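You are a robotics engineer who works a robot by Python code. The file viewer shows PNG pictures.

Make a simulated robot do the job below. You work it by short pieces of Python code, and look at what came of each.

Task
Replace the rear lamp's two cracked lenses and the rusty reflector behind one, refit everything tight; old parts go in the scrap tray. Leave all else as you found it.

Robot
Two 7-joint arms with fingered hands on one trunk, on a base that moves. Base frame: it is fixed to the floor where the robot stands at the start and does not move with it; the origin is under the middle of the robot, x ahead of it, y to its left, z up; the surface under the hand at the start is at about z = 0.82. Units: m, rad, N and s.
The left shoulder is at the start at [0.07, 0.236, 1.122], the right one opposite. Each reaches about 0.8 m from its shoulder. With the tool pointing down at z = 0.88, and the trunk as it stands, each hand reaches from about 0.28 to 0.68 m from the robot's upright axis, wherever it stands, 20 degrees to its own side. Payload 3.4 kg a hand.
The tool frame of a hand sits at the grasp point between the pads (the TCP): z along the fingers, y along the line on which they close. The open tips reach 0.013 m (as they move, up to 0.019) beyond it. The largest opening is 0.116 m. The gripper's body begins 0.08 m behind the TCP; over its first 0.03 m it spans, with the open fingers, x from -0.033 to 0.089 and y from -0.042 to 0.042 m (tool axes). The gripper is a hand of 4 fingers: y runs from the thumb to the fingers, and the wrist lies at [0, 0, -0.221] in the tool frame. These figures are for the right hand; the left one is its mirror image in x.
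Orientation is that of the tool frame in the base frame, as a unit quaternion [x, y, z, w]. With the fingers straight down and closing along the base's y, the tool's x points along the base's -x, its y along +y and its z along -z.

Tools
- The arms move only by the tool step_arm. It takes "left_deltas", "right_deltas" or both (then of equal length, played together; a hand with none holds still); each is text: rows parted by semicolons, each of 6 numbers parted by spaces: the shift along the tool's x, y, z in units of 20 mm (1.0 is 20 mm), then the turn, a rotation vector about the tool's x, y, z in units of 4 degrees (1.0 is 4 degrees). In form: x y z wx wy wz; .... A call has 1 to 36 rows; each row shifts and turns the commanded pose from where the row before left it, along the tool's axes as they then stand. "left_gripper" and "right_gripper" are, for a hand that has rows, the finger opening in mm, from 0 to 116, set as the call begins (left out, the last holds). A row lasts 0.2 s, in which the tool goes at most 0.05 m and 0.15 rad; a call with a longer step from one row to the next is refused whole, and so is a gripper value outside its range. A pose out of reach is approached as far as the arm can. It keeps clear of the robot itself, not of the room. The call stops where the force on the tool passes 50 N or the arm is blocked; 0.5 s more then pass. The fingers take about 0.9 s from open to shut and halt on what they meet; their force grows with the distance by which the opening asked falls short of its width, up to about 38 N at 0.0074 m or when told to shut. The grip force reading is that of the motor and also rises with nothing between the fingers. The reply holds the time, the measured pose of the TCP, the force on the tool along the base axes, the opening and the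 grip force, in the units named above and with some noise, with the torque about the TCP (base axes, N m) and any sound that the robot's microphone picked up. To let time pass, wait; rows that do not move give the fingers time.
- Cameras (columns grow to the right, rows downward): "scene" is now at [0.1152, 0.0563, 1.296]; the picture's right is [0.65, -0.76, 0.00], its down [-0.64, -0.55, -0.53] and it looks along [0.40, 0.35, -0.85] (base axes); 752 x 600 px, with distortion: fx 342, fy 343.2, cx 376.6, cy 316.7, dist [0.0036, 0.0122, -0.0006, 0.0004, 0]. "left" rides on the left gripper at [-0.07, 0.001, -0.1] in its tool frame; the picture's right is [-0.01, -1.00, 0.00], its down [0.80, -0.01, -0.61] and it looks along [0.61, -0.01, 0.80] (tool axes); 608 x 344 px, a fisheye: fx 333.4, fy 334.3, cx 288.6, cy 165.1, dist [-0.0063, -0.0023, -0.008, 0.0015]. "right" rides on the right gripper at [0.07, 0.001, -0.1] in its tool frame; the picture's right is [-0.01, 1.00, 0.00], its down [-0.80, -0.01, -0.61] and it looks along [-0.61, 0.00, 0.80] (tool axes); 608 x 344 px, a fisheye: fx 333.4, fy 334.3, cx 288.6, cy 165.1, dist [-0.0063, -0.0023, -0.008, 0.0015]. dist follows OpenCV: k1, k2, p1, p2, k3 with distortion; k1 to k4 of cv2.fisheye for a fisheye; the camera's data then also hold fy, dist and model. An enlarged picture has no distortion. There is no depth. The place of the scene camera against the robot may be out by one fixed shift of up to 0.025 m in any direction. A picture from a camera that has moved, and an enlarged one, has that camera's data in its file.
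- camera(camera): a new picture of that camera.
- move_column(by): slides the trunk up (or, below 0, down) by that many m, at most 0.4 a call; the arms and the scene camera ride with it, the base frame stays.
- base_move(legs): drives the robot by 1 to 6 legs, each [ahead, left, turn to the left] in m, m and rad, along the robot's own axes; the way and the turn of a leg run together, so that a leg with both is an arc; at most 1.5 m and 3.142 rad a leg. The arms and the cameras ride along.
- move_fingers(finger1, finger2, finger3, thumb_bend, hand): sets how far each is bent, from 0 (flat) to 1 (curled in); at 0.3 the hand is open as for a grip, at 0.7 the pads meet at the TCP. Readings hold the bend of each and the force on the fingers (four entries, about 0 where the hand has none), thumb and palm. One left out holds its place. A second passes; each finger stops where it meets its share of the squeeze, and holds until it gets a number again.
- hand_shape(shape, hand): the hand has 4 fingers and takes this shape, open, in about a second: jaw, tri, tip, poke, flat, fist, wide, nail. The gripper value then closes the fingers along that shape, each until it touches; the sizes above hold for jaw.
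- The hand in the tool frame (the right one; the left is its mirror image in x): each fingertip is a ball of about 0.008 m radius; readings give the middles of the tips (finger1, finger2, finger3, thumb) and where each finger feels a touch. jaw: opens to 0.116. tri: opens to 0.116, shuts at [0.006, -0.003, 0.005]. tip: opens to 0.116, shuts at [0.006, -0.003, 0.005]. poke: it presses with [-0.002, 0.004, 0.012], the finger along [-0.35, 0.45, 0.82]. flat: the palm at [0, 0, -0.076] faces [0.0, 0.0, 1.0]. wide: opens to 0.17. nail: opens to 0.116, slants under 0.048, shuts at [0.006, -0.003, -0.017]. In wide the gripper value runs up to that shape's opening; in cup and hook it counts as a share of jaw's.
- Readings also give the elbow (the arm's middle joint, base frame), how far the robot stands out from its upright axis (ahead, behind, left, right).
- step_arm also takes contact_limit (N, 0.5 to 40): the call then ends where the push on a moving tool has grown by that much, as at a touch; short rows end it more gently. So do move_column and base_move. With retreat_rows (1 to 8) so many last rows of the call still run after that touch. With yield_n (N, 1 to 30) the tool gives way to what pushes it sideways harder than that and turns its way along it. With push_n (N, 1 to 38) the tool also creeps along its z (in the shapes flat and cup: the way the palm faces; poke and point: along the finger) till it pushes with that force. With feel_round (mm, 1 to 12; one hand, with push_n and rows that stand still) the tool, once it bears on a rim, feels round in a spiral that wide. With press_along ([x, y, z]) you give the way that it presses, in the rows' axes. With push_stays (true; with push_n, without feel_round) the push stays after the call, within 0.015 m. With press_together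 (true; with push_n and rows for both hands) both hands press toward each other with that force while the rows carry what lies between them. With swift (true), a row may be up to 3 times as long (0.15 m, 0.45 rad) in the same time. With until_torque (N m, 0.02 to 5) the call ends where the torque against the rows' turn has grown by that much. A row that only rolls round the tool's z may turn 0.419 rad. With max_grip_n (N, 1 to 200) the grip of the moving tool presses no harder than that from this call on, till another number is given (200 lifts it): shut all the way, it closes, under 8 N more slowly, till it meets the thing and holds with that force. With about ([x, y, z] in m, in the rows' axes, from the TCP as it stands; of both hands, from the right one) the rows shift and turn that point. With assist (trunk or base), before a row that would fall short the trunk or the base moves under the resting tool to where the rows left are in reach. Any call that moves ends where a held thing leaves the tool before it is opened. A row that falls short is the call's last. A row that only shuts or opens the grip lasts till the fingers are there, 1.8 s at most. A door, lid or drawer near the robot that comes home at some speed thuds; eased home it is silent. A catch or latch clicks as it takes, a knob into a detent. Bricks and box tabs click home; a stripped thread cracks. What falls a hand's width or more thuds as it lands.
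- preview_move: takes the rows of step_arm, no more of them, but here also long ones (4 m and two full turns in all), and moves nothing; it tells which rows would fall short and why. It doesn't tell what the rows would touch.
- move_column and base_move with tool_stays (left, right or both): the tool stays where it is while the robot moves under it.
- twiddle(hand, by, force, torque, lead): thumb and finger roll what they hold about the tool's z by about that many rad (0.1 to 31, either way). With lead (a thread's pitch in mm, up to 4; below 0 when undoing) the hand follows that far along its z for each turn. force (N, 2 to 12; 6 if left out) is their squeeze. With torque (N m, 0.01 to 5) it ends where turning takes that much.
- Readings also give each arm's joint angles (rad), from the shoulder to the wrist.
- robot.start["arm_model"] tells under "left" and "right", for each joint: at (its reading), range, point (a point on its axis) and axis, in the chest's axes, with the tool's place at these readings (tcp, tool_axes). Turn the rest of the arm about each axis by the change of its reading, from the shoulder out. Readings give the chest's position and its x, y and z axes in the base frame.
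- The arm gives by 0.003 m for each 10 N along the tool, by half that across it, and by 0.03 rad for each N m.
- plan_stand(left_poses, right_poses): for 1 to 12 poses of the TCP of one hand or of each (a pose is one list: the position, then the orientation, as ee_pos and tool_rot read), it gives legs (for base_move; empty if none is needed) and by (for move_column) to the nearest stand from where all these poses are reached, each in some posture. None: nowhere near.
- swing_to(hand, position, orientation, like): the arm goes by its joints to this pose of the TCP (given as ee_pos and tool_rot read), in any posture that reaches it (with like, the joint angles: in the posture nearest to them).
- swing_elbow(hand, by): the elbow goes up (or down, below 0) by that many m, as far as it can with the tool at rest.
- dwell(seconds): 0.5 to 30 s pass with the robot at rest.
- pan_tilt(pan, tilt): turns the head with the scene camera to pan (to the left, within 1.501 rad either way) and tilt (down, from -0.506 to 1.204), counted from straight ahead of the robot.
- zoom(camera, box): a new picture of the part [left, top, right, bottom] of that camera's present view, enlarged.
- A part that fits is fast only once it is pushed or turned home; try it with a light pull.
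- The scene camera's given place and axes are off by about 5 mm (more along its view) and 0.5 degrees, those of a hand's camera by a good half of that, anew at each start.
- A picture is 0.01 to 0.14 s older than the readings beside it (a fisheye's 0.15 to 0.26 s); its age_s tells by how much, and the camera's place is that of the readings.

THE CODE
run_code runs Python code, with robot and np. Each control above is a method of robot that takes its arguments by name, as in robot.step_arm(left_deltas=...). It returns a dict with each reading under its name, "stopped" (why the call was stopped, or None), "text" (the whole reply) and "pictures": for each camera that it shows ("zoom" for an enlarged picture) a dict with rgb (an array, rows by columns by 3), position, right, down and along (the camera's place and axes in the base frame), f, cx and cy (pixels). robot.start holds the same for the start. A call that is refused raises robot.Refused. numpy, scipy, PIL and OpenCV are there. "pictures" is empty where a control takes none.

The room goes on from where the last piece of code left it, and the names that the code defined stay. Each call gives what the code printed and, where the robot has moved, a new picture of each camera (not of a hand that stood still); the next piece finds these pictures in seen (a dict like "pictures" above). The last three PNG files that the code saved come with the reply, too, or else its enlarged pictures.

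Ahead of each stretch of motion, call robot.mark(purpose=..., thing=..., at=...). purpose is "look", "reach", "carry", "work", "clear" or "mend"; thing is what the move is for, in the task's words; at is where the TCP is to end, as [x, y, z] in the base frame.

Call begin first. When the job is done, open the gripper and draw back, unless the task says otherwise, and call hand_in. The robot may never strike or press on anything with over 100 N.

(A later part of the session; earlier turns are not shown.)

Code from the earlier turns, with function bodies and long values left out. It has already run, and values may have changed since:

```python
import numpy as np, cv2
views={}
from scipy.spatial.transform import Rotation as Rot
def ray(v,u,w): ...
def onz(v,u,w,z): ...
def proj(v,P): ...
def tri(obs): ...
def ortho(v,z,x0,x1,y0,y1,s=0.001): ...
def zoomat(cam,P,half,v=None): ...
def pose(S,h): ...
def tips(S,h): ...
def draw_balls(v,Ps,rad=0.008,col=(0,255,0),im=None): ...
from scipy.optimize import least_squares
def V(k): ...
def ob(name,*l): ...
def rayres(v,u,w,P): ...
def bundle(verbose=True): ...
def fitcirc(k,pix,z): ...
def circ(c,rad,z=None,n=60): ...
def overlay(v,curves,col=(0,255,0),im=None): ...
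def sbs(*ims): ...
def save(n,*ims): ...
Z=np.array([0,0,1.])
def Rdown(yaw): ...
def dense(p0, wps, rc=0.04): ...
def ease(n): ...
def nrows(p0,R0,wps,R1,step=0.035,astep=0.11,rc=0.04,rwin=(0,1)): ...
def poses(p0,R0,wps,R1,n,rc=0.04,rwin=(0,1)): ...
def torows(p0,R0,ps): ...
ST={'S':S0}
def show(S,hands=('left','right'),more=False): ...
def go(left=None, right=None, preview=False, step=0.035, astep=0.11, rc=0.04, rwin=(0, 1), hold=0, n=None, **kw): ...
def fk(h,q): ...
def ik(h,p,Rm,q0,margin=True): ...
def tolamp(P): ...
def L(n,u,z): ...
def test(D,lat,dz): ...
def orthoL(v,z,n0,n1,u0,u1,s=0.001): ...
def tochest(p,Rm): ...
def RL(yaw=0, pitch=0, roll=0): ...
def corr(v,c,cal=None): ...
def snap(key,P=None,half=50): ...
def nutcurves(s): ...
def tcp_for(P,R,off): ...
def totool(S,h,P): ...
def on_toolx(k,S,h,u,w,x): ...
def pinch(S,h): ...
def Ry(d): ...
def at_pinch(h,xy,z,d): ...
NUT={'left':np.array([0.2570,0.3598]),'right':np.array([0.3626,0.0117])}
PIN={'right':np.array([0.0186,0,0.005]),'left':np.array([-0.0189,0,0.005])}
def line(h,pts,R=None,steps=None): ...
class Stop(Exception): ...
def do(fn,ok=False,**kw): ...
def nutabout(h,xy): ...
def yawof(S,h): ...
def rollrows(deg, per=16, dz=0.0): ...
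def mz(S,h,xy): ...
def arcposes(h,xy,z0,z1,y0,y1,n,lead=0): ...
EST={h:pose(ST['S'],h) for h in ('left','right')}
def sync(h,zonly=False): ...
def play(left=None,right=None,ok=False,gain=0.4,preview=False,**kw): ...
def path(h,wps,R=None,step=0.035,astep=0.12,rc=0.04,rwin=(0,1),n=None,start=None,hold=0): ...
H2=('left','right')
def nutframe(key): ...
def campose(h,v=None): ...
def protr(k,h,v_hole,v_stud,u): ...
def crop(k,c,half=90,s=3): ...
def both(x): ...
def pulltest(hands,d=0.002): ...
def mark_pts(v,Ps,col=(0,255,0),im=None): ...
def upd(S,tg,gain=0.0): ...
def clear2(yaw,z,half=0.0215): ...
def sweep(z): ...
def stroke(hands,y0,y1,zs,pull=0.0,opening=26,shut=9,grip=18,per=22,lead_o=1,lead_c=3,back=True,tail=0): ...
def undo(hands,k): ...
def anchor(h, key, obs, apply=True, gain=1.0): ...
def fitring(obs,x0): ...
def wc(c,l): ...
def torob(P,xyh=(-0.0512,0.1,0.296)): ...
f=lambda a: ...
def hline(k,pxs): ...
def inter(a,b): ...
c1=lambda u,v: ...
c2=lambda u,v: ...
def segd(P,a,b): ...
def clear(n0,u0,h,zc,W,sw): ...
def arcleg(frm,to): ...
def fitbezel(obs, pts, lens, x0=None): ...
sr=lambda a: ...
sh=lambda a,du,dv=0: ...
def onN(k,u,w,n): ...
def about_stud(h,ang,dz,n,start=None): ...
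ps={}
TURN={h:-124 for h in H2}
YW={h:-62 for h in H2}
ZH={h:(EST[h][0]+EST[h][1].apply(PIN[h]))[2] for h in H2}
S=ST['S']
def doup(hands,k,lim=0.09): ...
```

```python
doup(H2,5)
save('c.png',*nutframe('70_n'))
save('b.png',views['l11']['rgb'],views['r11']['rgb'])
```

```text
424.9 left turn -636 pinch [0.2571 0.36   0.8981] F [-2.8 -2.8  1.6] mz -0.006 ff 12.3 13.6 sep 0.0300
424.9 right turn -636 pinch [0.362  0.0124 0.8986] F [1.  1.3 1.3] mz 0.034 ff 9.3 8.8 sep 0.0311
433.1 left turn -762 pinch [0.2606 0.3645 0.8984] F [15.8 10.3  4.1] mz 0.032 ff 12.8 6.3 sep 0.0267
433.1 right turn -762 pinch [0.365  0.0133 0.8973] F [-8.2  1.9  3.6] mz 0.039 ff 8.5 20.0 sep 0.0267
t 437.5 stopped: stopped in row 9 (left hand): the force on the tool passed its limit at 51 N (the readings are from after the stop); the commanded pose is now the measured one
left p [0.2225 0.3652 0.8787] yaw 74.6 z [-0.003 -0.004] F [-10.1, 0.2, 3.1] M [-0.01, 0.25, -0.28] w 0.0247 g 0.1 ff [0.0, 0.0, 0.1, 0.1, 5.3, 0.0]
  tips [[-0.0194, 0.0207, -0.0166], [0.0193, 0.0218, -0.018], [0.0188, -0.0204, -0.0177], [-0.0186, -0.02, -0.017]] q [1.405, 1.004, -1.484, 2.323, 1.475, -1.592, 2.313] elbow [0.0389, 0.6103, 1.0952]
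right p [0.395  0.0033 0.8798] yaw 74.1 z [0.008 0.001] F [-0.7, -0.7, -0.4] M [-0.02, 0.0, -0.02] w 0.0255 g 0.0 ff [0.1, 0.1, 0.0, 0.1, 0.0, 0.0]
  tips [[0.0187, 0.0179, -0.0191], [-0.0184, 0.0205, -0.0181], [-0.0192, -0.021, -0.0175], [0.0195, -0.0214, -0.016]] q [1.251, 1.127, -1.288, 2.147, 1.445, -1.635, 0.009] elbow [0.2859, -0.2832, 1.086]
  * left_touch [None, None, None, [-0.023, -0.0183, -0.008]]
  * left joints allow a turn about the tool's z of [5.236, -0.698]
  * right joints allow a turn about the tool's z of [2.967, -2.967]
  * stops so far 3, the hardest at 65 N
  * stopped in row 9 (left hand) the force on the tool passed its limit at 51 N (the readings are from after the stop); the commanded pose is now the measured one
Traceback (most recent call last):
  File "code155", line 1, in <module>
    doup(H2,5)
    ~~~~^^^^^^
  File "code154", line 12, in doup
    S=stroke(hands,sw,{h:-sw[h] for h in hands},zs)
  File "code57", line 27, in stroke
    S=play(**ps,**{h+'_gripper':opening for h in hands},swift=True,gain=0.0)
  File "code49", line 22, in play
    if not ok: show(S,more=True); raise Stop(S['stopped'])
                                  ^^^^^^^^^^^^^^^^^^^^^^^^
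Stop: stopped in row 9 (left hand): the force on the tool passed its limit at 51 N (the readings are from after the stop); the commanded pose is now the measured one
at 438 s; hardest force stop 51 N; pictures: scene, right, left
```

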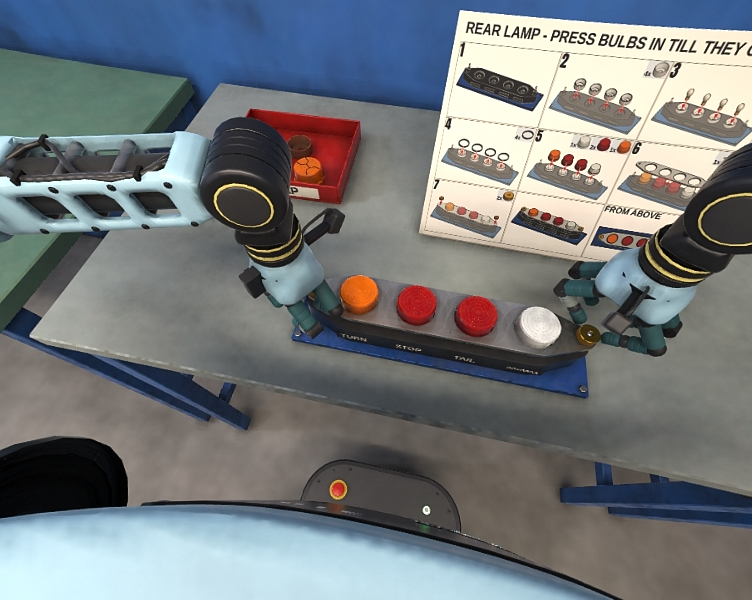

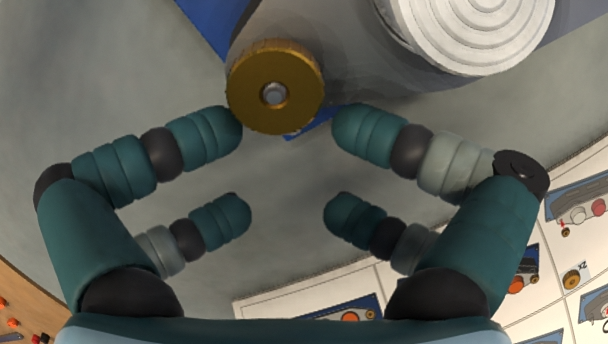

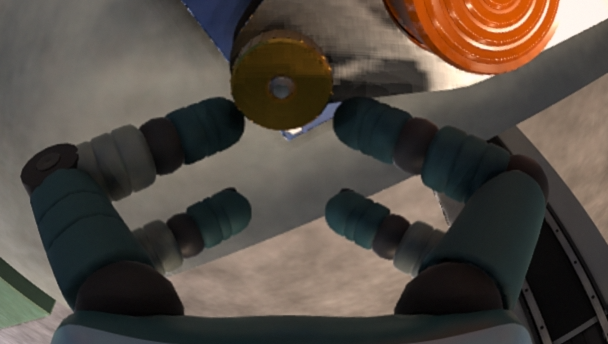

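```python
S=ST['S']
for h in H2:
    print(h,'pinch',tolamp(pinch(S,h)),'cam',tolamp(campose(h)[0]+campose(h)[1].apply(PIN[h])),'tips',[tolamp(t).round(4).tolist() for t in tips(S,h)])
save('c.png',*nutframe('70_n'))
save('b.png',views['l11']['rgb'],views['r11']['rgb'])
save('a.png',snap('s70_l',np.r_[NUT['left'],0.893],40)['rgb'],snap('s70_r',np.r_[NUT['right'],0.893],40)['rgb'])
```

```text
left pinch [-0.014   0.1876  0.8955] cam [-0.0138  0.1872  0.8953] tips [[-0.0028, 0.2046, 0.8952], [-0.0349, 0.2262, 0.8966], [-0.0571, 0.1902, 0.8965], [-0.0252, 0.1706, 0.8958]]
right pinch [ 0.0124 -0.1901  0.8972] cam [ 0.0128 -0.1871  0.8964] tips [[0.0233, -0.1738, 0.8988], [0.0559, -0.1917, 0.8981], [0.0342, -0.227, 0.8974], [0.0014, -0.2064, 0.8956]]
at 438 s; pictures: c.png, b.png, a.png
```

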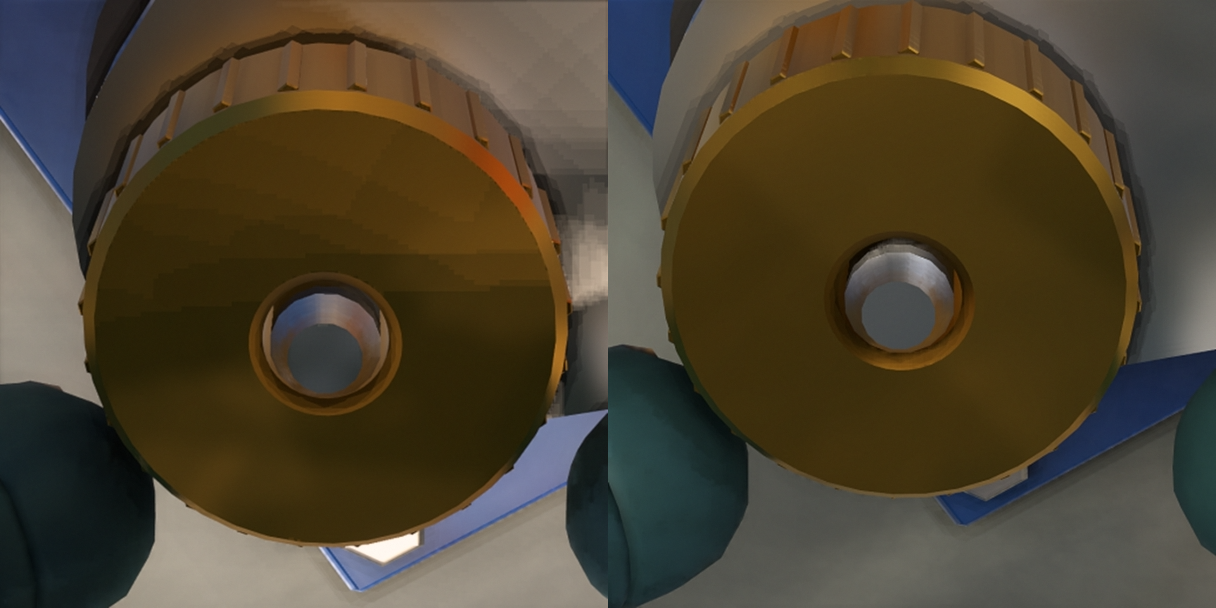

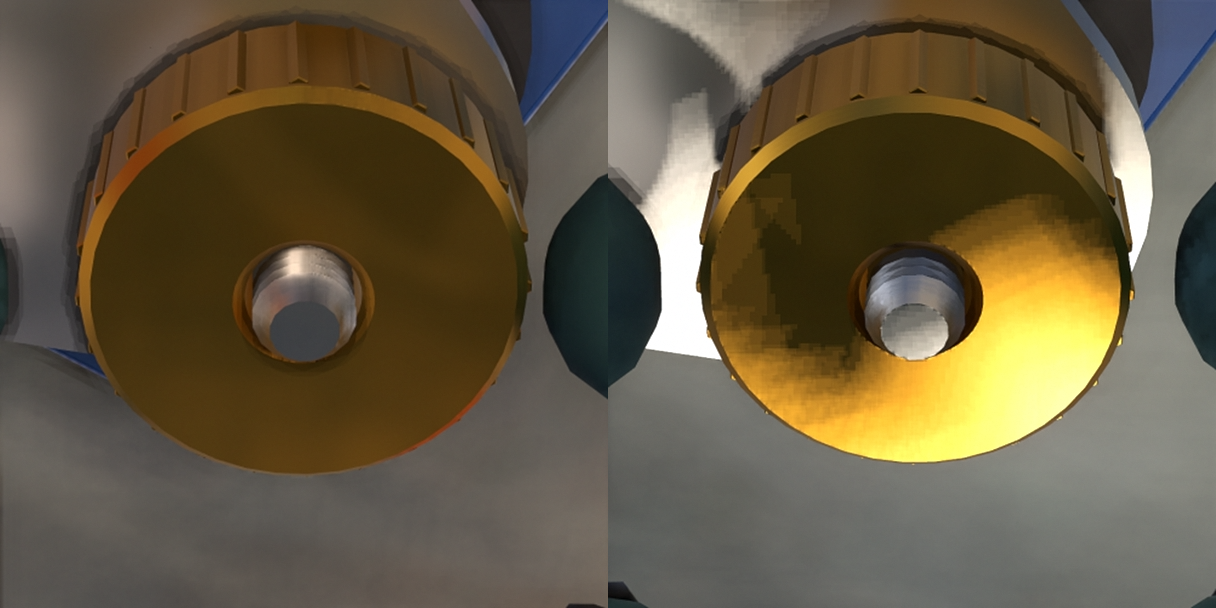

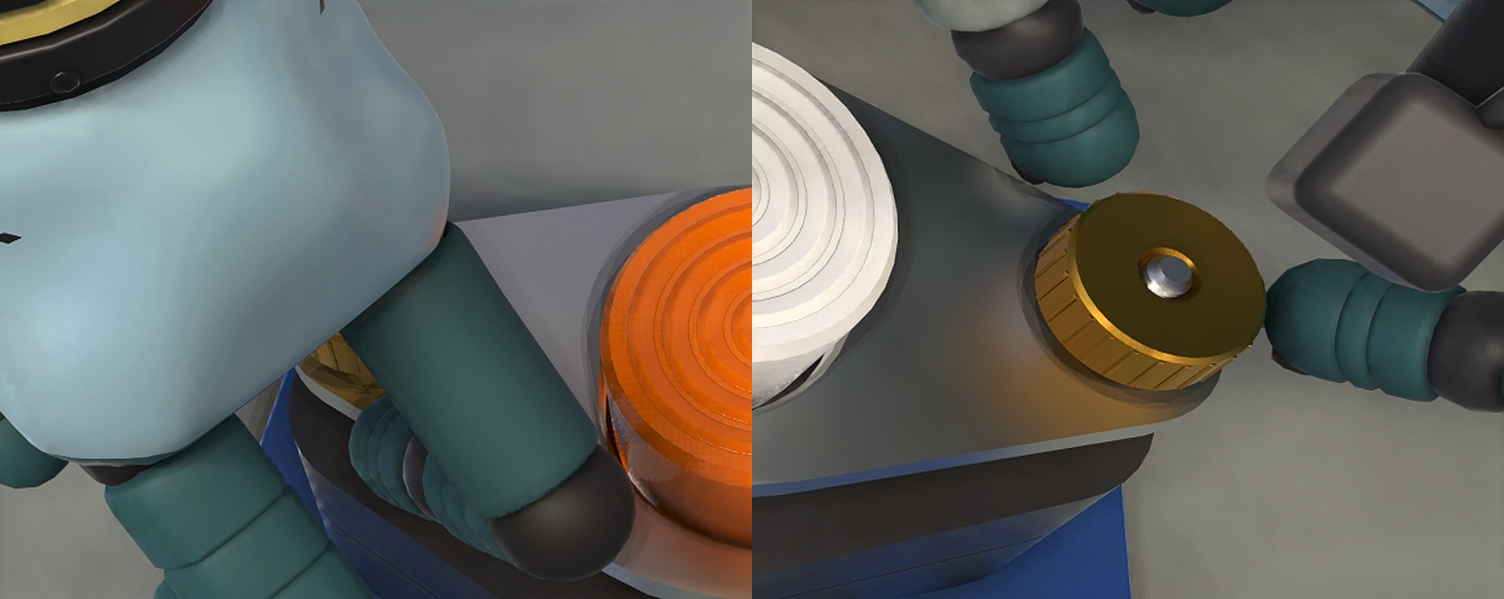

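```python
ref={'left':('l61_n',[(149,325),(451,325),(300,462),(300,185),(190,228),(410,228),(195,425),(405,425)]),'right':('r61_n',[(163,315),(454,315),(307,446),(307,182),(200,222),(415,222),(205,410),(410,410)])}
now={'left':('l70_n',[(82,330),(570,330),(325,546),(330,90),(150,163),(505,165),(160,487),(492,487)]),'right':('r70_n',[(54,290),(532,290),(292,495),(297,56),(120,128),(470,128),(132,438),(455,438)])}
for h in H2:
    r0=fitcirc(*ref[h],0.8315); print(h,'ref',r0, 'cam z',campose(h,views[ref[h][0]])[0][2])
    for z in (0.900,0.902,0.904): print('  ',z,fitcirc(*now[h],z))
    print('  cam tcp z',campose(h,views[now[h][0]])[0][2],'reading',pose(ST['S'],h)[0][2])
def protr2(k,h,hole,tip):
    a=onz(V(k),*hole,0.902); o,d=ray(V(k),*tip); t=((a-o)[:2]@d[:2])/(d[:2]@d[:2]); return round(((o+d*t)[2]-0.902)*1000,2)
print('protrusion now',protr2('l70_n','left',(325,343),(325,360)),protr2('r70_n','right',(291,300),(290,316)))
print('original',protr2('l11','left',(303,302),(305,332)),protr2('r11','right',(308,300),(306,332)))
```

```text
left ref (array([0.3568, 0.3929]), np.float64(0.0132), 0.0001) cam z 0.8308751151879896
   0.9 (array([0.2545, 0.3601]), np.float64(0.0132), 0.0001)
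   0.902 (array([0.2554, 0.3599]), np.float64(0.0129), 0.0001)
   0.904 (array([0.2563, 0.3596]), np.float64(0.0126), 0.0001)
  cam tcp z 0.8783640372734608 reading 0.8787
right ref (array([0.4765, 0.0457]), np.float64(0.0131), 0.0001) cam z 0.83004511063614
   0.9 (array([0.3619, 0.0108]), np.float64(0.0132), 0.0002)
   0.902 (array([0.361 , 0.0112]), np.float64(0.0129), 0.0001)
   0.904 (array([0.3601, 0.0115]), np.float64(0.0126), 0.0001)
  cam tcp z 0.8796057637955466 reading 0.8798
protrusion now 2.1 1.93
original 3.25 3.5
at 438 s; pictures: none, as the robot has not moved
```

```python
robot.mark(purpose='mend',thing='free the nails from the bezel edge and recentre on the thumb nuts',at=at_pinch('left',NUT['left'],0.9025,60).round(4).tolist())
NUT['left']=L(0.0006,0.1828,0)[:2]; NUT['right']=L(0.0005,-0.182,0)[:2]
ps={}
for h in H2:
    p,R=EST[h]; z0=(p+R.apply(PIN[h]))[2]; dx=np.array([-0.001,0,0]) if h=='left' else np.zeros(3)
    up=[(p+dx,R),(p+dx+Z*(0.900-z0),R),(p+dx+Z*(0.9035-z0),R)]
    ps[h]=up+path(h,[at_pinch(h,NUT[h],0.9025,60)],Ry(60),start=up[-1],n=3,hold=1)
S=play(**ps,left_gripper=32,right_gripper=32); show(S)
for h in H2:
    ZH[h]=0.9025; YW[h]=60
    print(h,'pinch',tolamp(pinch(S,h)),'cam',tolamp(campose(h)[0]+campose(h)[1].apply(PIN[h])),'EST',tolamp(EST[h][0]+EST[h][1].apply(PIN[h])))
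for h in H2: snap(h[0]+'71_n',np.r_[NUT[h],0.90],75)
save('c.png',*[overlay(V(h[0]+'71_n'),[circ(np.r_[NUT[h],0.9003],0.0132),circ(np.r_[NUT[h],0.9003],0.004)]) for h in H2])
```

```text
t 440.4 stopped: None
left p [0.2383 0.3681 0.8857] yaw 77.3 z [-0.008  0.001] F [0.9, -0.8, 0.5] M [0.0, -0.01, 0.0] w 0.0319 g 0.1 ff [0.0, 0.0, 0.0, 0.0, 0.0, 0.0]
right p [0.3767 0.0095 0.888 ] yaw 76.8 z [ 0.002 -0.   ] F [-0.8, 0.3, -0.4] M [0.0, 0.01, 0.02] w 0.0315 g 0.1 ff [0.0, 0.0, 0.1, 0.0, 0.0, 0.1]
  * left joints allow a turn about the tool's z of [5.236, -0.524]
  * right joints allow a turn about the tool's z of [2.967, -2.967]
  * stops so far 3, the hardest at 65 N
left pinch [0.0016 0.1863 0.9026] cam [0.0004 0.1842 0.9017] EST [0.0013 0.1841 0.9025]
right pinch [-0.0024 -0.1785  0.9046] cam [-0.0019 -0.179   0.9056] EST [-0.0007 -0.1805  0.9035]
at 440 s; pictures: scene, right, left, c.png
```

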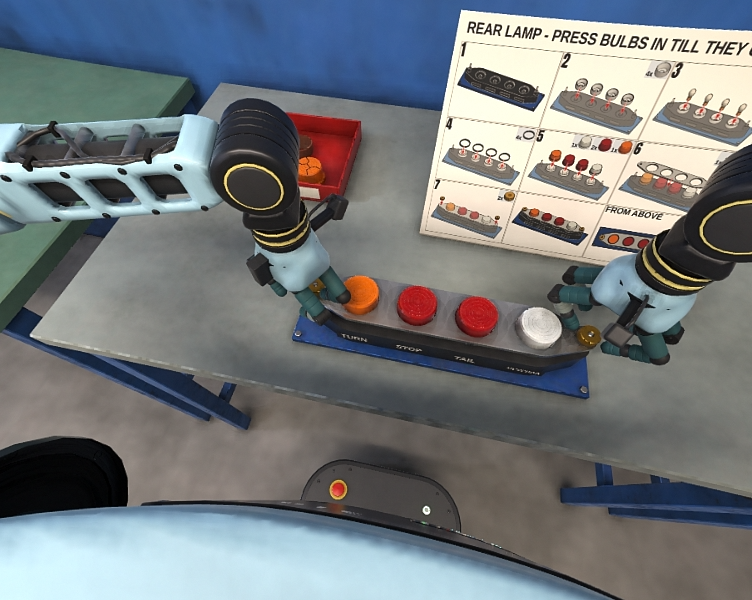

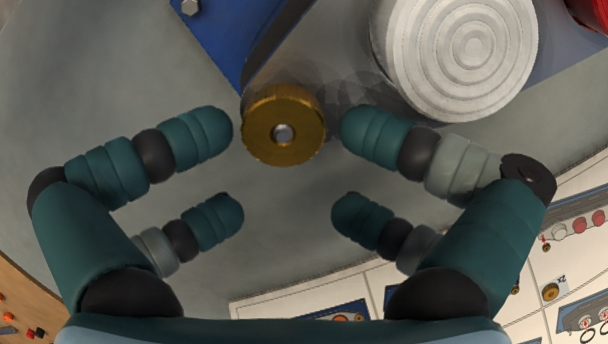

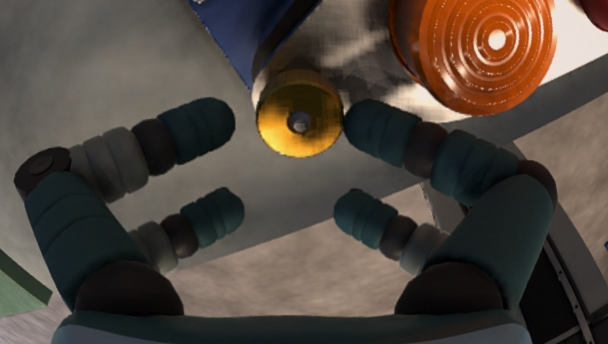

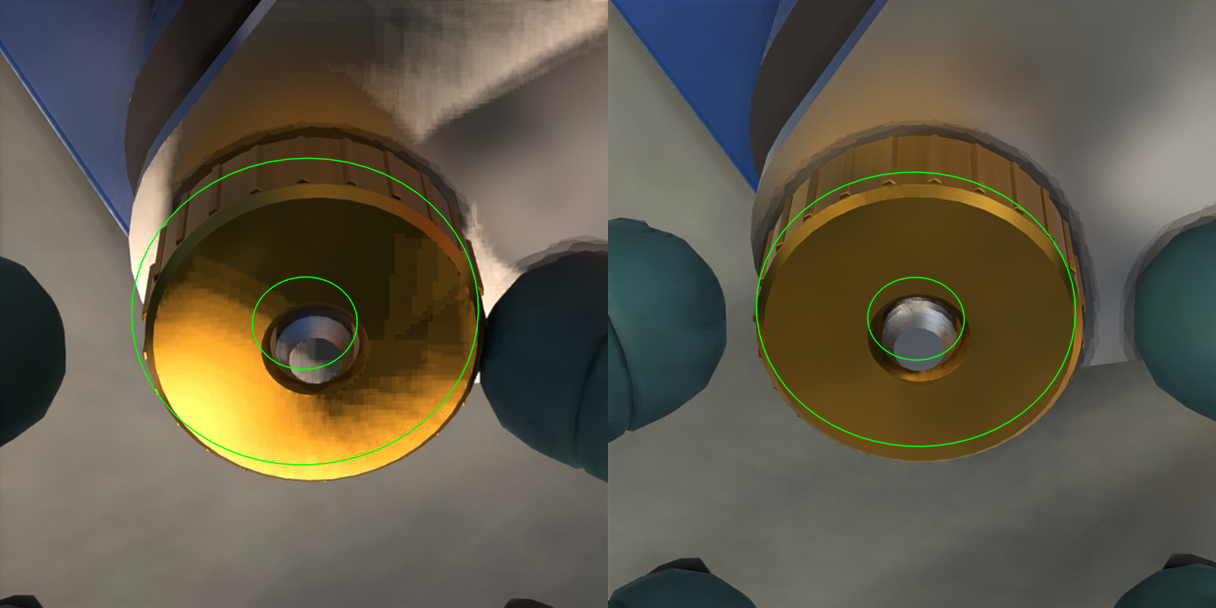

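```python
def nut_tool(h,k,pix,r=0.0132):
    p,R=campose(h,views[k])
    def f(x): return [np.linalg.norm(onz(V(k),u,w,x[2])[:2]-x[:2])-r for u,w in pix]
    x=least_squares(f,np.r_[(p+R.apply(PIN[h]))[:2],p[2]+0.02],x_scale=0.001).x
    return R.inv().apply(x-p),x
print('table grip L',nut_tool('left','l63_n',[(281,188),(190,222),(372,222),(281,429),(195,402),(365,402),(153,285),(410,285)]))
print('table grip R',nut_tool('right','r63_n',[(322,183),(232,216),(415,216),(322,412),(240,388),(405,388),(197,275),(448,275)]))
tl=nut_tool('left','l71_n',[(144,345),(485,335),(312,481),(315,183),(190,232),(437,230),(195,438),(430,440)])
tr=nut_tool('right','r71_n',[(150,325),(476,325),(312,461),(313,184),(195,228),(432,228),(200,422),(425,422)])
print(tl,tr)
for h in H2:
    S=ST['S']; p,R=campose(h,views[h[0]+'71_n'])
    t=np.array(S[h+'_fingertips']); print(h,t[[0,3]],proj(V(h[0]+'71_n'),p+R.apply(t[[0,3]])))
save('c.png',*[draw_balls(V(h[0]+'71_n'),campose(h,views[h[0]+'71_n'])[0]+campose(h,views[h[0]+'71_n'])[1].apply(np.array(ST['S'][h+'_fingertips']))) for h in H2]) if False else None
```

```text
table grip L (array([-0.0186,  0.0014, -0.0177]), array([0.3584, 0.3932, 0.8306]))
table grip R (array([ 0.0181, -0.    , -0.0183]), array([0.4766, 0.0469, 0.8292]))
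(array([-0.0178, -0.002 , -0.0149]), array([0.254 , 0.3599, 0.8996])) (array([ 0.0153, -0.0009, -0.0139]), array([0.3623, 0.0116, 0.9026]))
left [[-0.0186  0.0241 -0.0169]
 [-0.018  -0.0245 -0.0171]] [[-26.8898 346.2486]
 [609.5377 358.9229]]
right [[ 0.0186  0.0241 -0.0165]
 [ 0.0188 -0.0243 -0.0168]] [[631.4458 312.1012]
 [ 12.4944 316.5043]]
at 440 s; pictures: none, as the robot has not moved
```

```python
TG={'left':np.array([-0.0192,0.0014]),'right':np.array([0.0184,0.0])}
for h,t in (('left',tl[0]),('right',np.array([0.0150,-0.0009,-0.0133]))):
    p,R=EST[h]; d=R.apply(np.r_[t[:2]-TG[h],0]); d[2]=0   # shift that centres the pinch
    want=at_pinch(h,NUT[h],0.9,60)
    zm=(pose(ST['S'],h)[0][2]+campose(h)[0][2])/2
    EST[h]=(np.r_[want[:2]-d[:2],zm],R); print(h,'shift mm',d[:2]*1000,'EST change',(EST[h][0]-p)*1000)
robot.mark(purpose='reach',thing='both thumb nuts',at=at_pinch('right',NUT['right'],0.899,60).round(4).tolist())
S=play(**{h:[(at_pinch(h,NUT[h],z,60),Ry(60)) for z in (0.902,0.9002,0.8995)] for h in H2},gain=0)
S=play(**{h:[EST[h]]*6 for h in H2},push_n=2,gain=0); show(S)
for h in H2:
    snap(h[0]+'72_n',np.r_[NUT[h],0.90],75)
    print(h,'pinch',tolamp(pinch(S,h)),'cam',tolamp(campose(h)[0]+campose(h)[1].apply(PIN[h])),'EST',tolamp(EST[h][0]+EST[h][1].apply(PIN[h])))
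save('c.png',*[views[h[0]+'72_n']['rgb'] for h in H2])
```

```text
left shift mm [-2.1095 -2.9618] EST change [ 1.8832  1.5433 -0.302 ]
right shift mm [ 3.1062 -1.6496] EST change [-1.5461  0.6052  1.8683]
t 443.0 stopped: None
left p [0.2366 0.3636 0.8808] yaw 77.4 z [-0.004  0.   ] F [-0.7, -0.9, 3.3] M [-0.06, -0.01, -0.04] w 0.0319 g 0.0 ff [0.0, 0.1, 0.0, 0.1, 2.9, 0.0]
right p [0.3798 0.0081 0.8809] yaw 76.8 z [0. 0.] F [0.0, 1.7, 2.5] M [0.1, 0.05, -0.05] w 0.0315 g 0.1 ff [2.8, 0.1, 0.1, 0.0, 0.1, 0.1]
  * left_mean force [0.09, -0.23, 0.84]
  * left_touch [None, None, None, [-0.0152, -0.0217, -0.0097]]
  * right_mean force [0.2, 0.19, 1.18]
  * right_touch [[0.0193, 0.0222, -0.0094], None, None, None]
  * left joints allow a turn about the tool's z of [5.236, -0.524]
  * right joints allow a turn about the tool's z of [2.967, -2.967]
  * stops so far 3, the hardest at 65 N
left pinch [-0.0011  0.1832  0.8982] cam [-0.0018  0.1823  0.8965] EST [0.0006 0.1828 0.8968]
right pinch [ 0.     -0.181   0.8984] cam [-0.0012 -0.1795  0.8965] EST [ 0.0005 -0.182   0.8972]
at 443 s; pictures: scene, right, left, c.png
```

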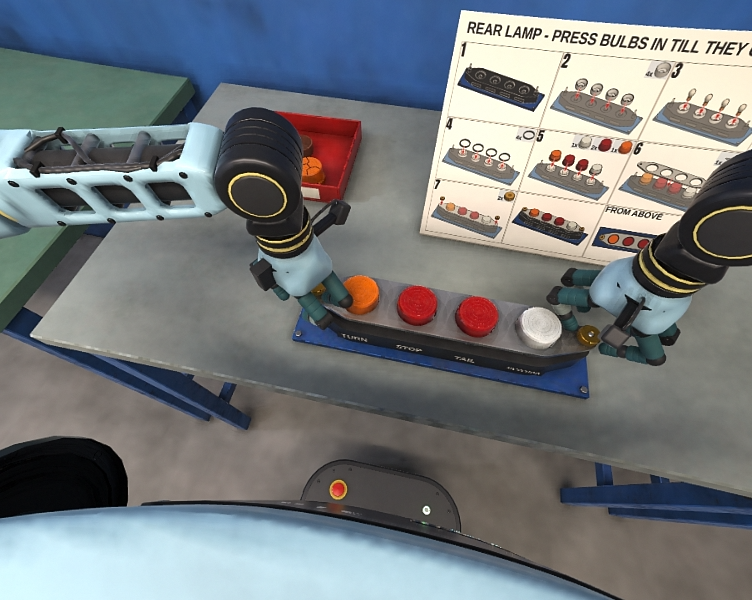

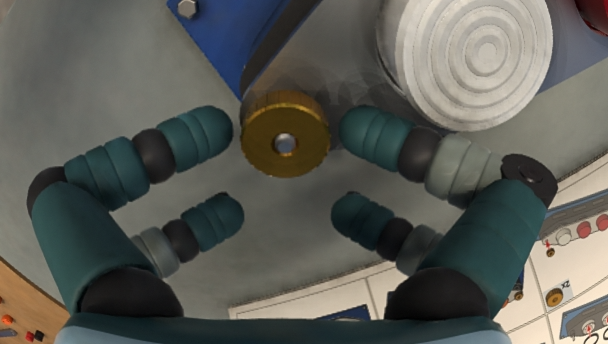

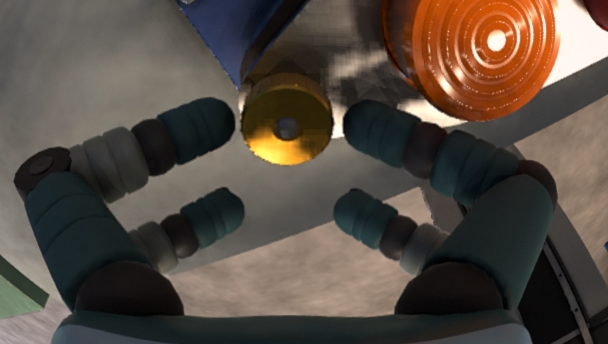

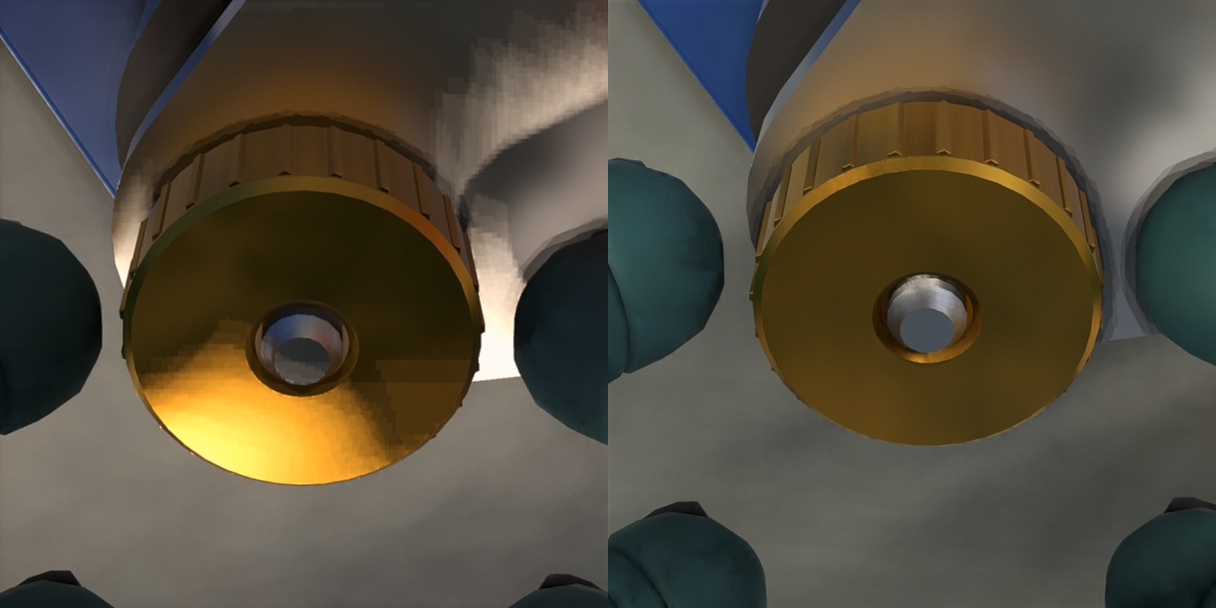

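```python
for h,px in (('left',(301,347)),('right',(927-608,318))):
    k=h[0]+'72_n'; p,R=campose(h,views[k]); t=R.inv().apply(onz(V(k),*px,p[2]+0.0205+0.001)-p)
    print(h,'nut hole in tool',t)
for h,k,px in (('left','l63_n',(281,323)),('right','r63_n',(930-608,311))):
    p,R=campose(h,views[k]); print(h,'table grip hole in tool',R.inv().apply(onz(V(k),*px,p[2]+0.0195)-p))
```

```text
left nut hole in tool [-0.0193  0.002  -0.0216]
right nut hole in tool [ 0.0162 -0.0003 -0.0216]
left table grip hole in tool [-0.0193  0.0014 -0.0195]
right table grip hole in tool [ 0.0185 -0.0001 -0.0196]
at 443 s; pictures: none, as the robot has not moved
```

```python
for h,d in (('left',[0,0.0005,0]),('right',[-0.0020,-0.0002,0])):
    p,R=EST[h]; w=R.apply(d); w[2]=0; EST[h]=(p-w,R)
ZG={'left':0.8991,'right':0.8994}
def stroke2(hands,sw=60,back=True,grip=12,ang=None,lift=0.003,per=20):
    def nn(a): return next(n for n in range(2,36) if np.diff(np.r_[0,ease(n)]).max()*abs(a)<=per)
    if back:
        n=max(nn(YW[h]-sw) for h in hands); ps={}
        for h in hands:
            a=arcposes(h,NUT[h],ZG[h],ZG[h],YW[h],sw,n)
            prof=np.r_[0.8,np.ones(n-3),0.8,0.4]
            ps[h]=[EST[h],(EST[h][0]+Z*lift*0.4,EST[h][1])]+[(p+Z*lift*f,R) for (p,R),f in zip(a,prof)]
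        S=play(**ps,**{h+'_gripper':29 for h in hands},swift=True,gain=0.0)
    y1={h:(-sw if ang is None else sw-ang[h]) for h in hands}
    n=max(nn(y1[h]-sw) for h in hands)
    ps={h:arcposes(h,NUT[h],ZG[h],ZG[h],sw,y1[h],n,lead=3) for h in hands}
    S=play(**ps,**{h+'_gripper':9 for h in hands},max_grip_n=grip,swift=True,gain=0.0)
    for h in hands:
        ZH[h]=ZG[h]; YW[h]=y1[h]; TURN[h]+=y1[h]-sw
        F=np.array(S[h+'_contact_force']); ff=S[h+'_finger forces']
        EST[h]=(EST[h][0]-np.r_[np.clip(F[:2],-6,6)*0.00008,0],EST[h][1])
        print('%.1f'%S['t'],h,'turn',TURN[h],'pinch',tolamp(pinch(S,h)),'F',F,'mz',mz(S,h,NUT[h]),'ff',ff[0],ff[4],'sep %.4f'%(S[h+'_fingertips'][0][1]-S[h+'_fingertips'][3][1]),S.get('heard'))
    return S
robot.mark(purpose='work',thing='screw both thumb nuts down',at=at_pinch('right',NUT['right'],0.899,-60).round(4).tolist())
S=play(**{h:[(at_pinch(h,NUT[h],ZG[h],60),Ry(60))] for h in H2},gain=0)
S=stroke2(H2,back=False)
save('c.png',*nutframe('73_n'))
```

```text
447.1 left turn -882 pinch [0.0018 0.1832 0.9007] F [ 4.8  1.7 -0.5] mz 0.074 ff 11.0 8.6 sep 0.0367 None
447.1 right turn -882 pinch [-0.0008 -0.1825  0.8984] F [-4.2 -1.3  0. ] mz 0.006 ff 9.7 12.5 sep 0.0361 None
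at 447 s; pictures: scene, right, left, c.png
```

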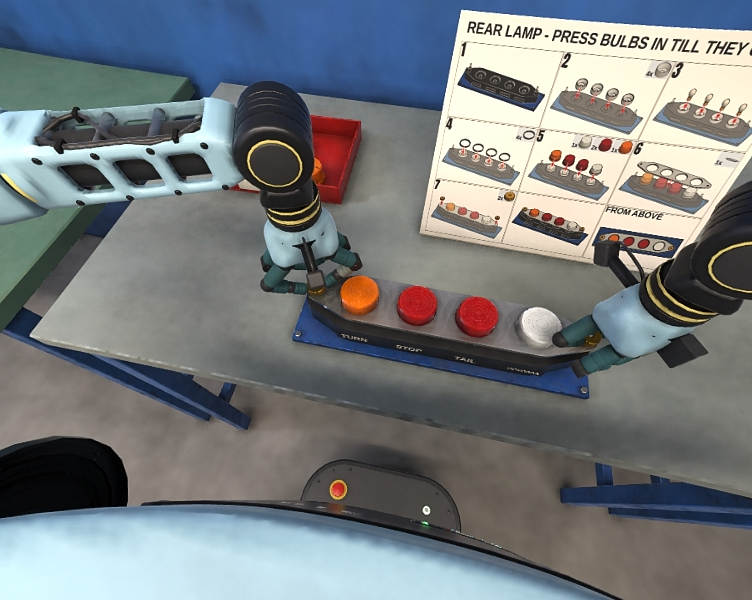

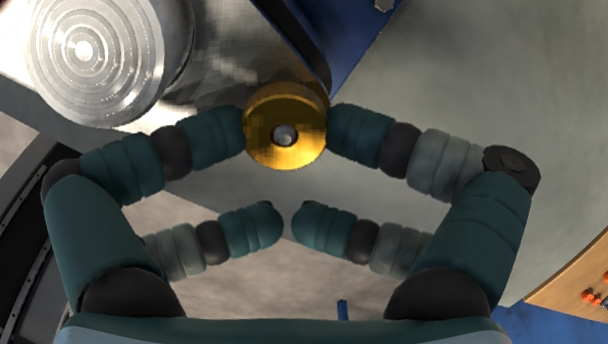

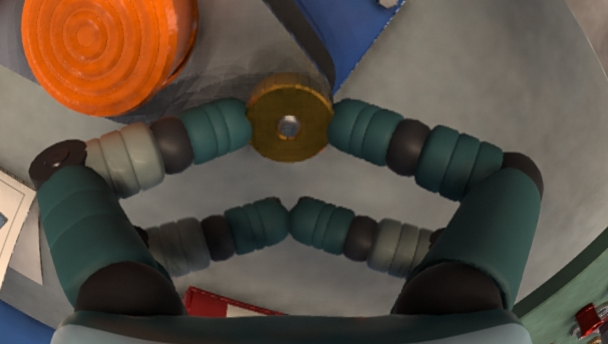

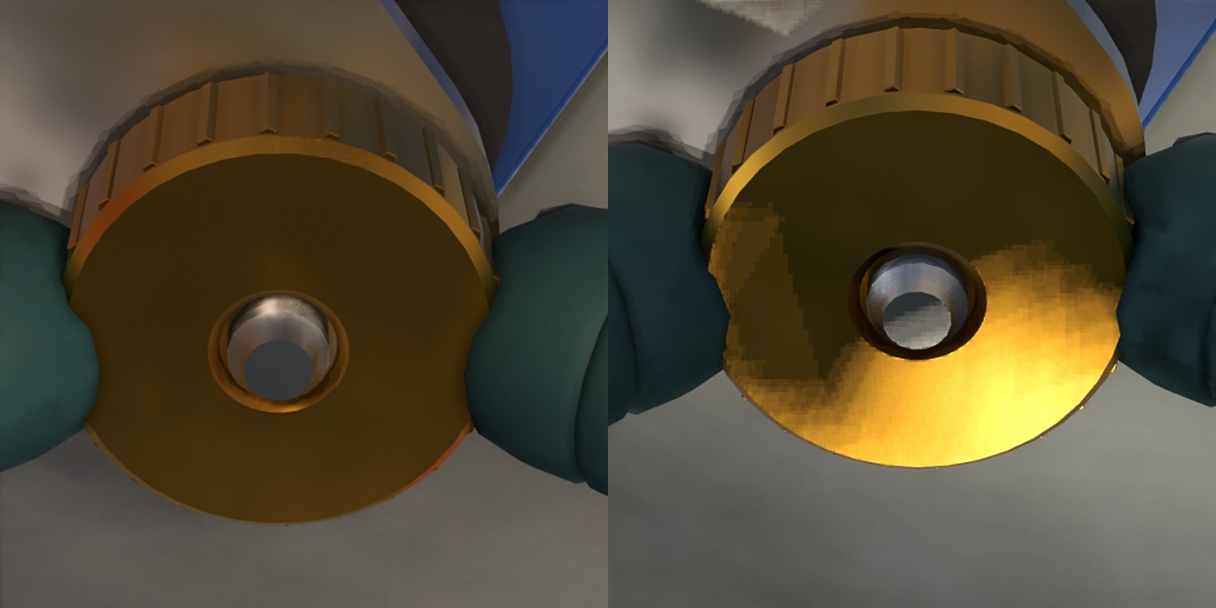

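```python
S=ST['S']; END={}
for h in H2:
    F=np.array(S[h+'_contact_force'])
    EST[h]=(EST[h][0]+np.r_[np.clip(F[:2],-6,6)*0.00008,0],EST[h][1]); END[h]=np.r_[F[:2]*0.0002,0]
def arc2(h,y0,y1,n):
    return [(at_pinch(h,NUT[h],ZG[h],y0+(y1-y0)*t)+END[h]*(60-(y0+(y1-y0)*t))/120,Ry(y0+(y1-y0)*t)) for t in ease(n)]
def nn(a,per=20): return next(n for n in range(2,36) if np.diff(np.r_[0,ease(n)]).max()*abs(a)<=per)
def backswing(hands,sw=60,lift=0.003):
    n=max(max(nn(YW[h]-sw) for h in hands),4); ps={}
    for h in hands:
        prof=np.r_[0.8,np.ones(n-3),0.8,0.4]
        ps[h]=[EST[h],(EST[h][0]+Z*lift*0.4,EST[h][1])]+[(p+Z*lift*f,R) for (p,R),f in zip(arc2(h,YW[h],sw,n),prof)]
    S=play(**ps,**{h+'_gripper':29 for h in hands},swift=True,gain=0.0)
    for h in hands: YW[h]=sw
def report(S,h):
    F=np.array(S[h+'_contact_force']); ff=S[h+'_finger forces']
    print('%.1f'%S['t'],h,'turn',TURN[h],'pinch',tolamp(pinch(S,h)),'F',F,'mz',mz(S,h,NUT[h]),'ff',ff[0],ff[4],'sep %.4f'%(S[h+'_fingertips'][0][1]-S[h+'_fingertips'][3][1]),S.get('heard'))
def forward(hands,ang=120,grip=12,per=20,lead=3):
    n=nn(ang,per); ps={h:[arc2(h,YW[h],YW[h],2)[0]]*lead+arc2(h,YW[h],YW[h]-ang,n) for h in hands}
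    S=play(**ps,**{h+'_gripper':9 for h in hands},max_grip_n=grip,swift=True,gain=0.0)
    for h in hands:
        YW[h]-=ang; TURN[h]-=ang; report(S,h)
        if YW[h]<-40: END[h]=END[h]+np.r_[np.clip(S[h+'_contact_force'][:2],-5,5)*0.0001,0]
    return S
for i in range(3):
    backswing(H2); S=forward(H2)
    if any(mz(S,h,NUT[h])>0.1 or np.linalg.norm(S[h+'_contact_force'])>8 for h in H2): print('check'); break
save('c.png',*nutframe('74_n'))
```

```text
454.4 left turn -1002 pinch [0.0011 0.1818 0.8994] F [ 1.3  0.5 -1.1] mz 0.049 ff 10.6 9.6 sep 0.0356 None
454.4 right turn -1002 pinch [ 0.0018 -0.1815  0.9006] F [-0.7  1.5 -0.2] mz 0.073 ff 9.6 12.1 sep 0.0372 None
460.9 left turn -1122 pinch [0.0003 0.1831 0.8999] F [ 2.7 -1.   1.2] mz 0.04 ff 14.3 11.4 sep 0.0342 None
460.9 right turn -1122 pinch [-0.0003 -0.1819  0.9003] F [-2.8  1.1  1.6] mz 0.015 ff 11.1 13.4 sep 0.0347 None
467.1 left turn -1242 pinch [0.0015 0.1832 0.9   ] F [ 3.1  0.8 -0.3] mz 0.003 ff 12.2 9.6 sep 0.0346 None
467.1 right turn -1242 pinch [-0.     -0.1815  0.8988] F [-0.7  3.1 -0.2] mz 0.047 ff 9.5 12.5 sep 0.0351 None
at 467 s; pictures: scene, c.png
```

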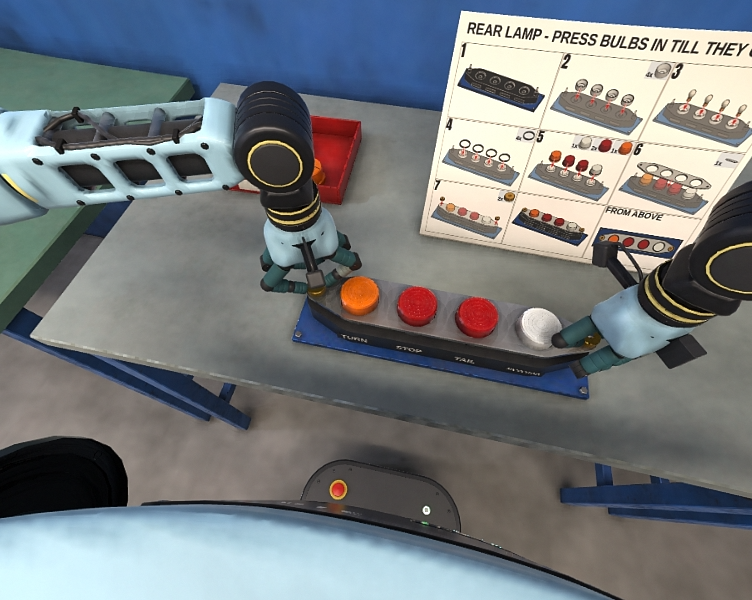

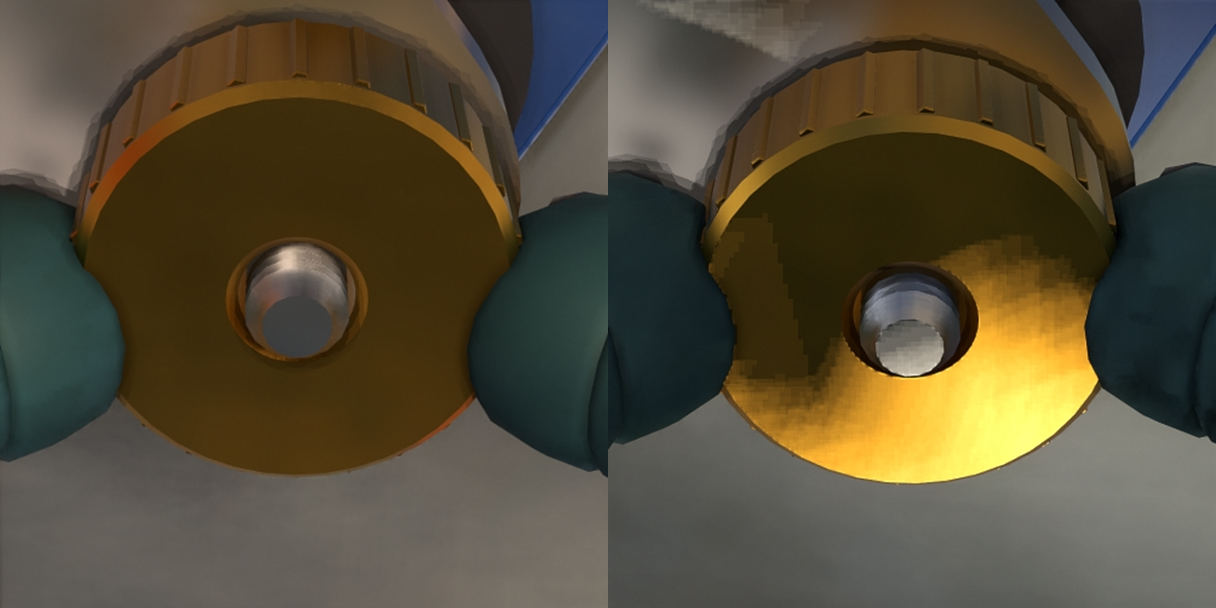

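```python
ZG={'left':0.8987,'right':0.8990}
backswing(H2); S=forward(H2,60)
if not any(mz(S,h,NUT[h])>0.11 for h in H2): S=forward(H2,60,lead=0)
save('c.png',*nutframe('75_n'))
```

```text
473.1 left turn -1302 pinch [-0.0006  0.1828  0.8983] F [0.8 0.1 0.5] mz 0.015 ff 12.7 11.7 sep 0.0341 None
473.1 right turn -1302 pinch [ 0.0016 -0.1824  0.9011] F [-1.1 -2.   1.6] mz 0.029 ff 10.8 13.7 sep 0.0328 None
474.6 left turn -1362 pinch [0.0008 0.1822 0.8987] F [ 3.3 -0.6  1. ] mz 0.057 ff 14.6 11.0 sep 0.0337 None
474.6 right turn -1362 pinch [ 0.002  -0.1819  0.8981] F [-3.6 -0.8  2. ] mz 0.036 ff 11.0 13.5 sep 0.0328 None
at 475 s; pictures: scene, c.png
```

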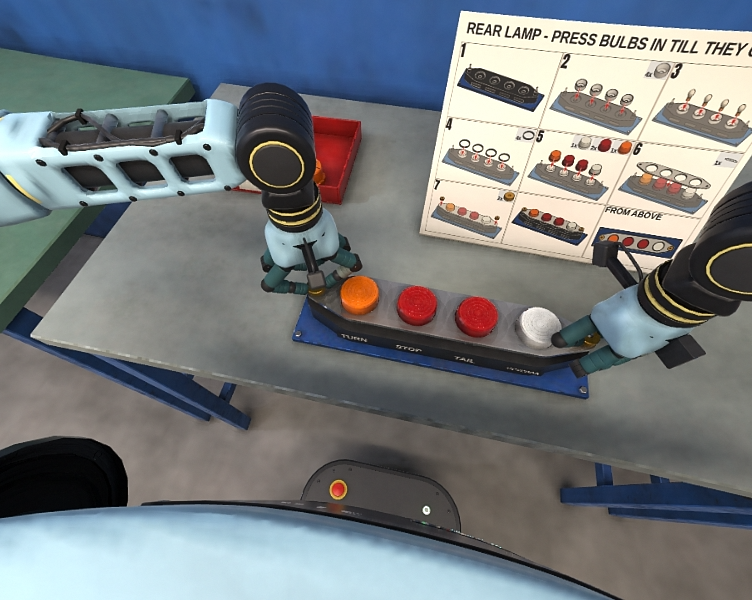

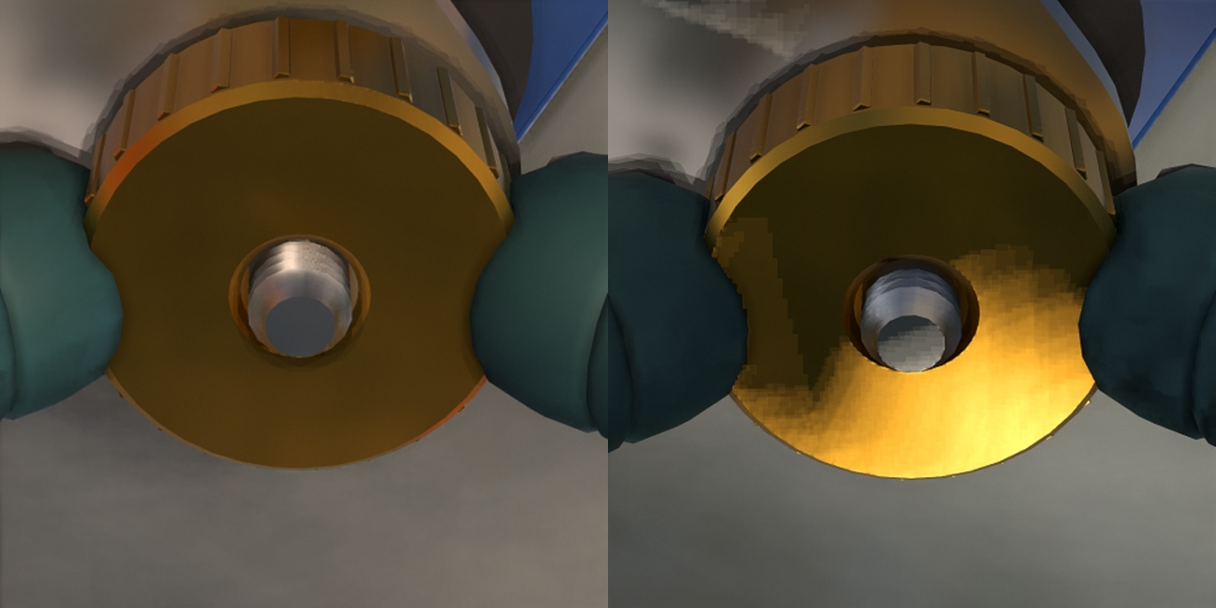

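```python
ZG={'left':0.8985,'right':0.8987}
backswing(H2)
act=list(H2)
for i in range(3):
    S=forward(act,40,lead=3 if i==0 else 0,per=14)
    act=[h for h in act if mz(S,h,NUT[h])<0.12]
    if not act: break
print(act,YW)
save('c.png',*nutframe('76_n'))
```

```text
480.0 left turn -1402 pinch [0.0003 0.1838 0.9001] F [0.3 3.6 0.1] mz 0.003 ff 13.7 10.4 sep 0.0359 None
480.0 right turn -1402 pinch [ 0.0012 -0.1815  0.8987] F [-1.2 -3.1  0.6] mz 0.005 ff 10.2 13.2 sep 0.0355 None
481.3 left turn -1442 pinch [0.0002 0.1825 0.8993] F [2.5 0.1 1.1] mz 0.033 ff 12.1 10.6 sep 0.0309 None
481.3 right turn -1442 pinch [ 0.0015 -0.1825  0.8979] F [-1.3  1.2  2.5] mz 0.034 ff 7.7 9.3 sep 0.0318 None
482.8 left turn -1482 pinch [0.002  0.1826 0.9004] F [0.9 0.8 0.2] mz 0.089 ff 12.5 12.4 sep 0.0326 None
482.8 right turn -1482 pinch [-0.0012 -0.1846  0.9009] F [-2.8 -1.3  0.3] mz 0.113 ff 8.4 12.0 sep 0.0324 None
['left', 'right'] {'left': -60, 'right': -60}
at 483 s; pictures: scene, left, c.png
```

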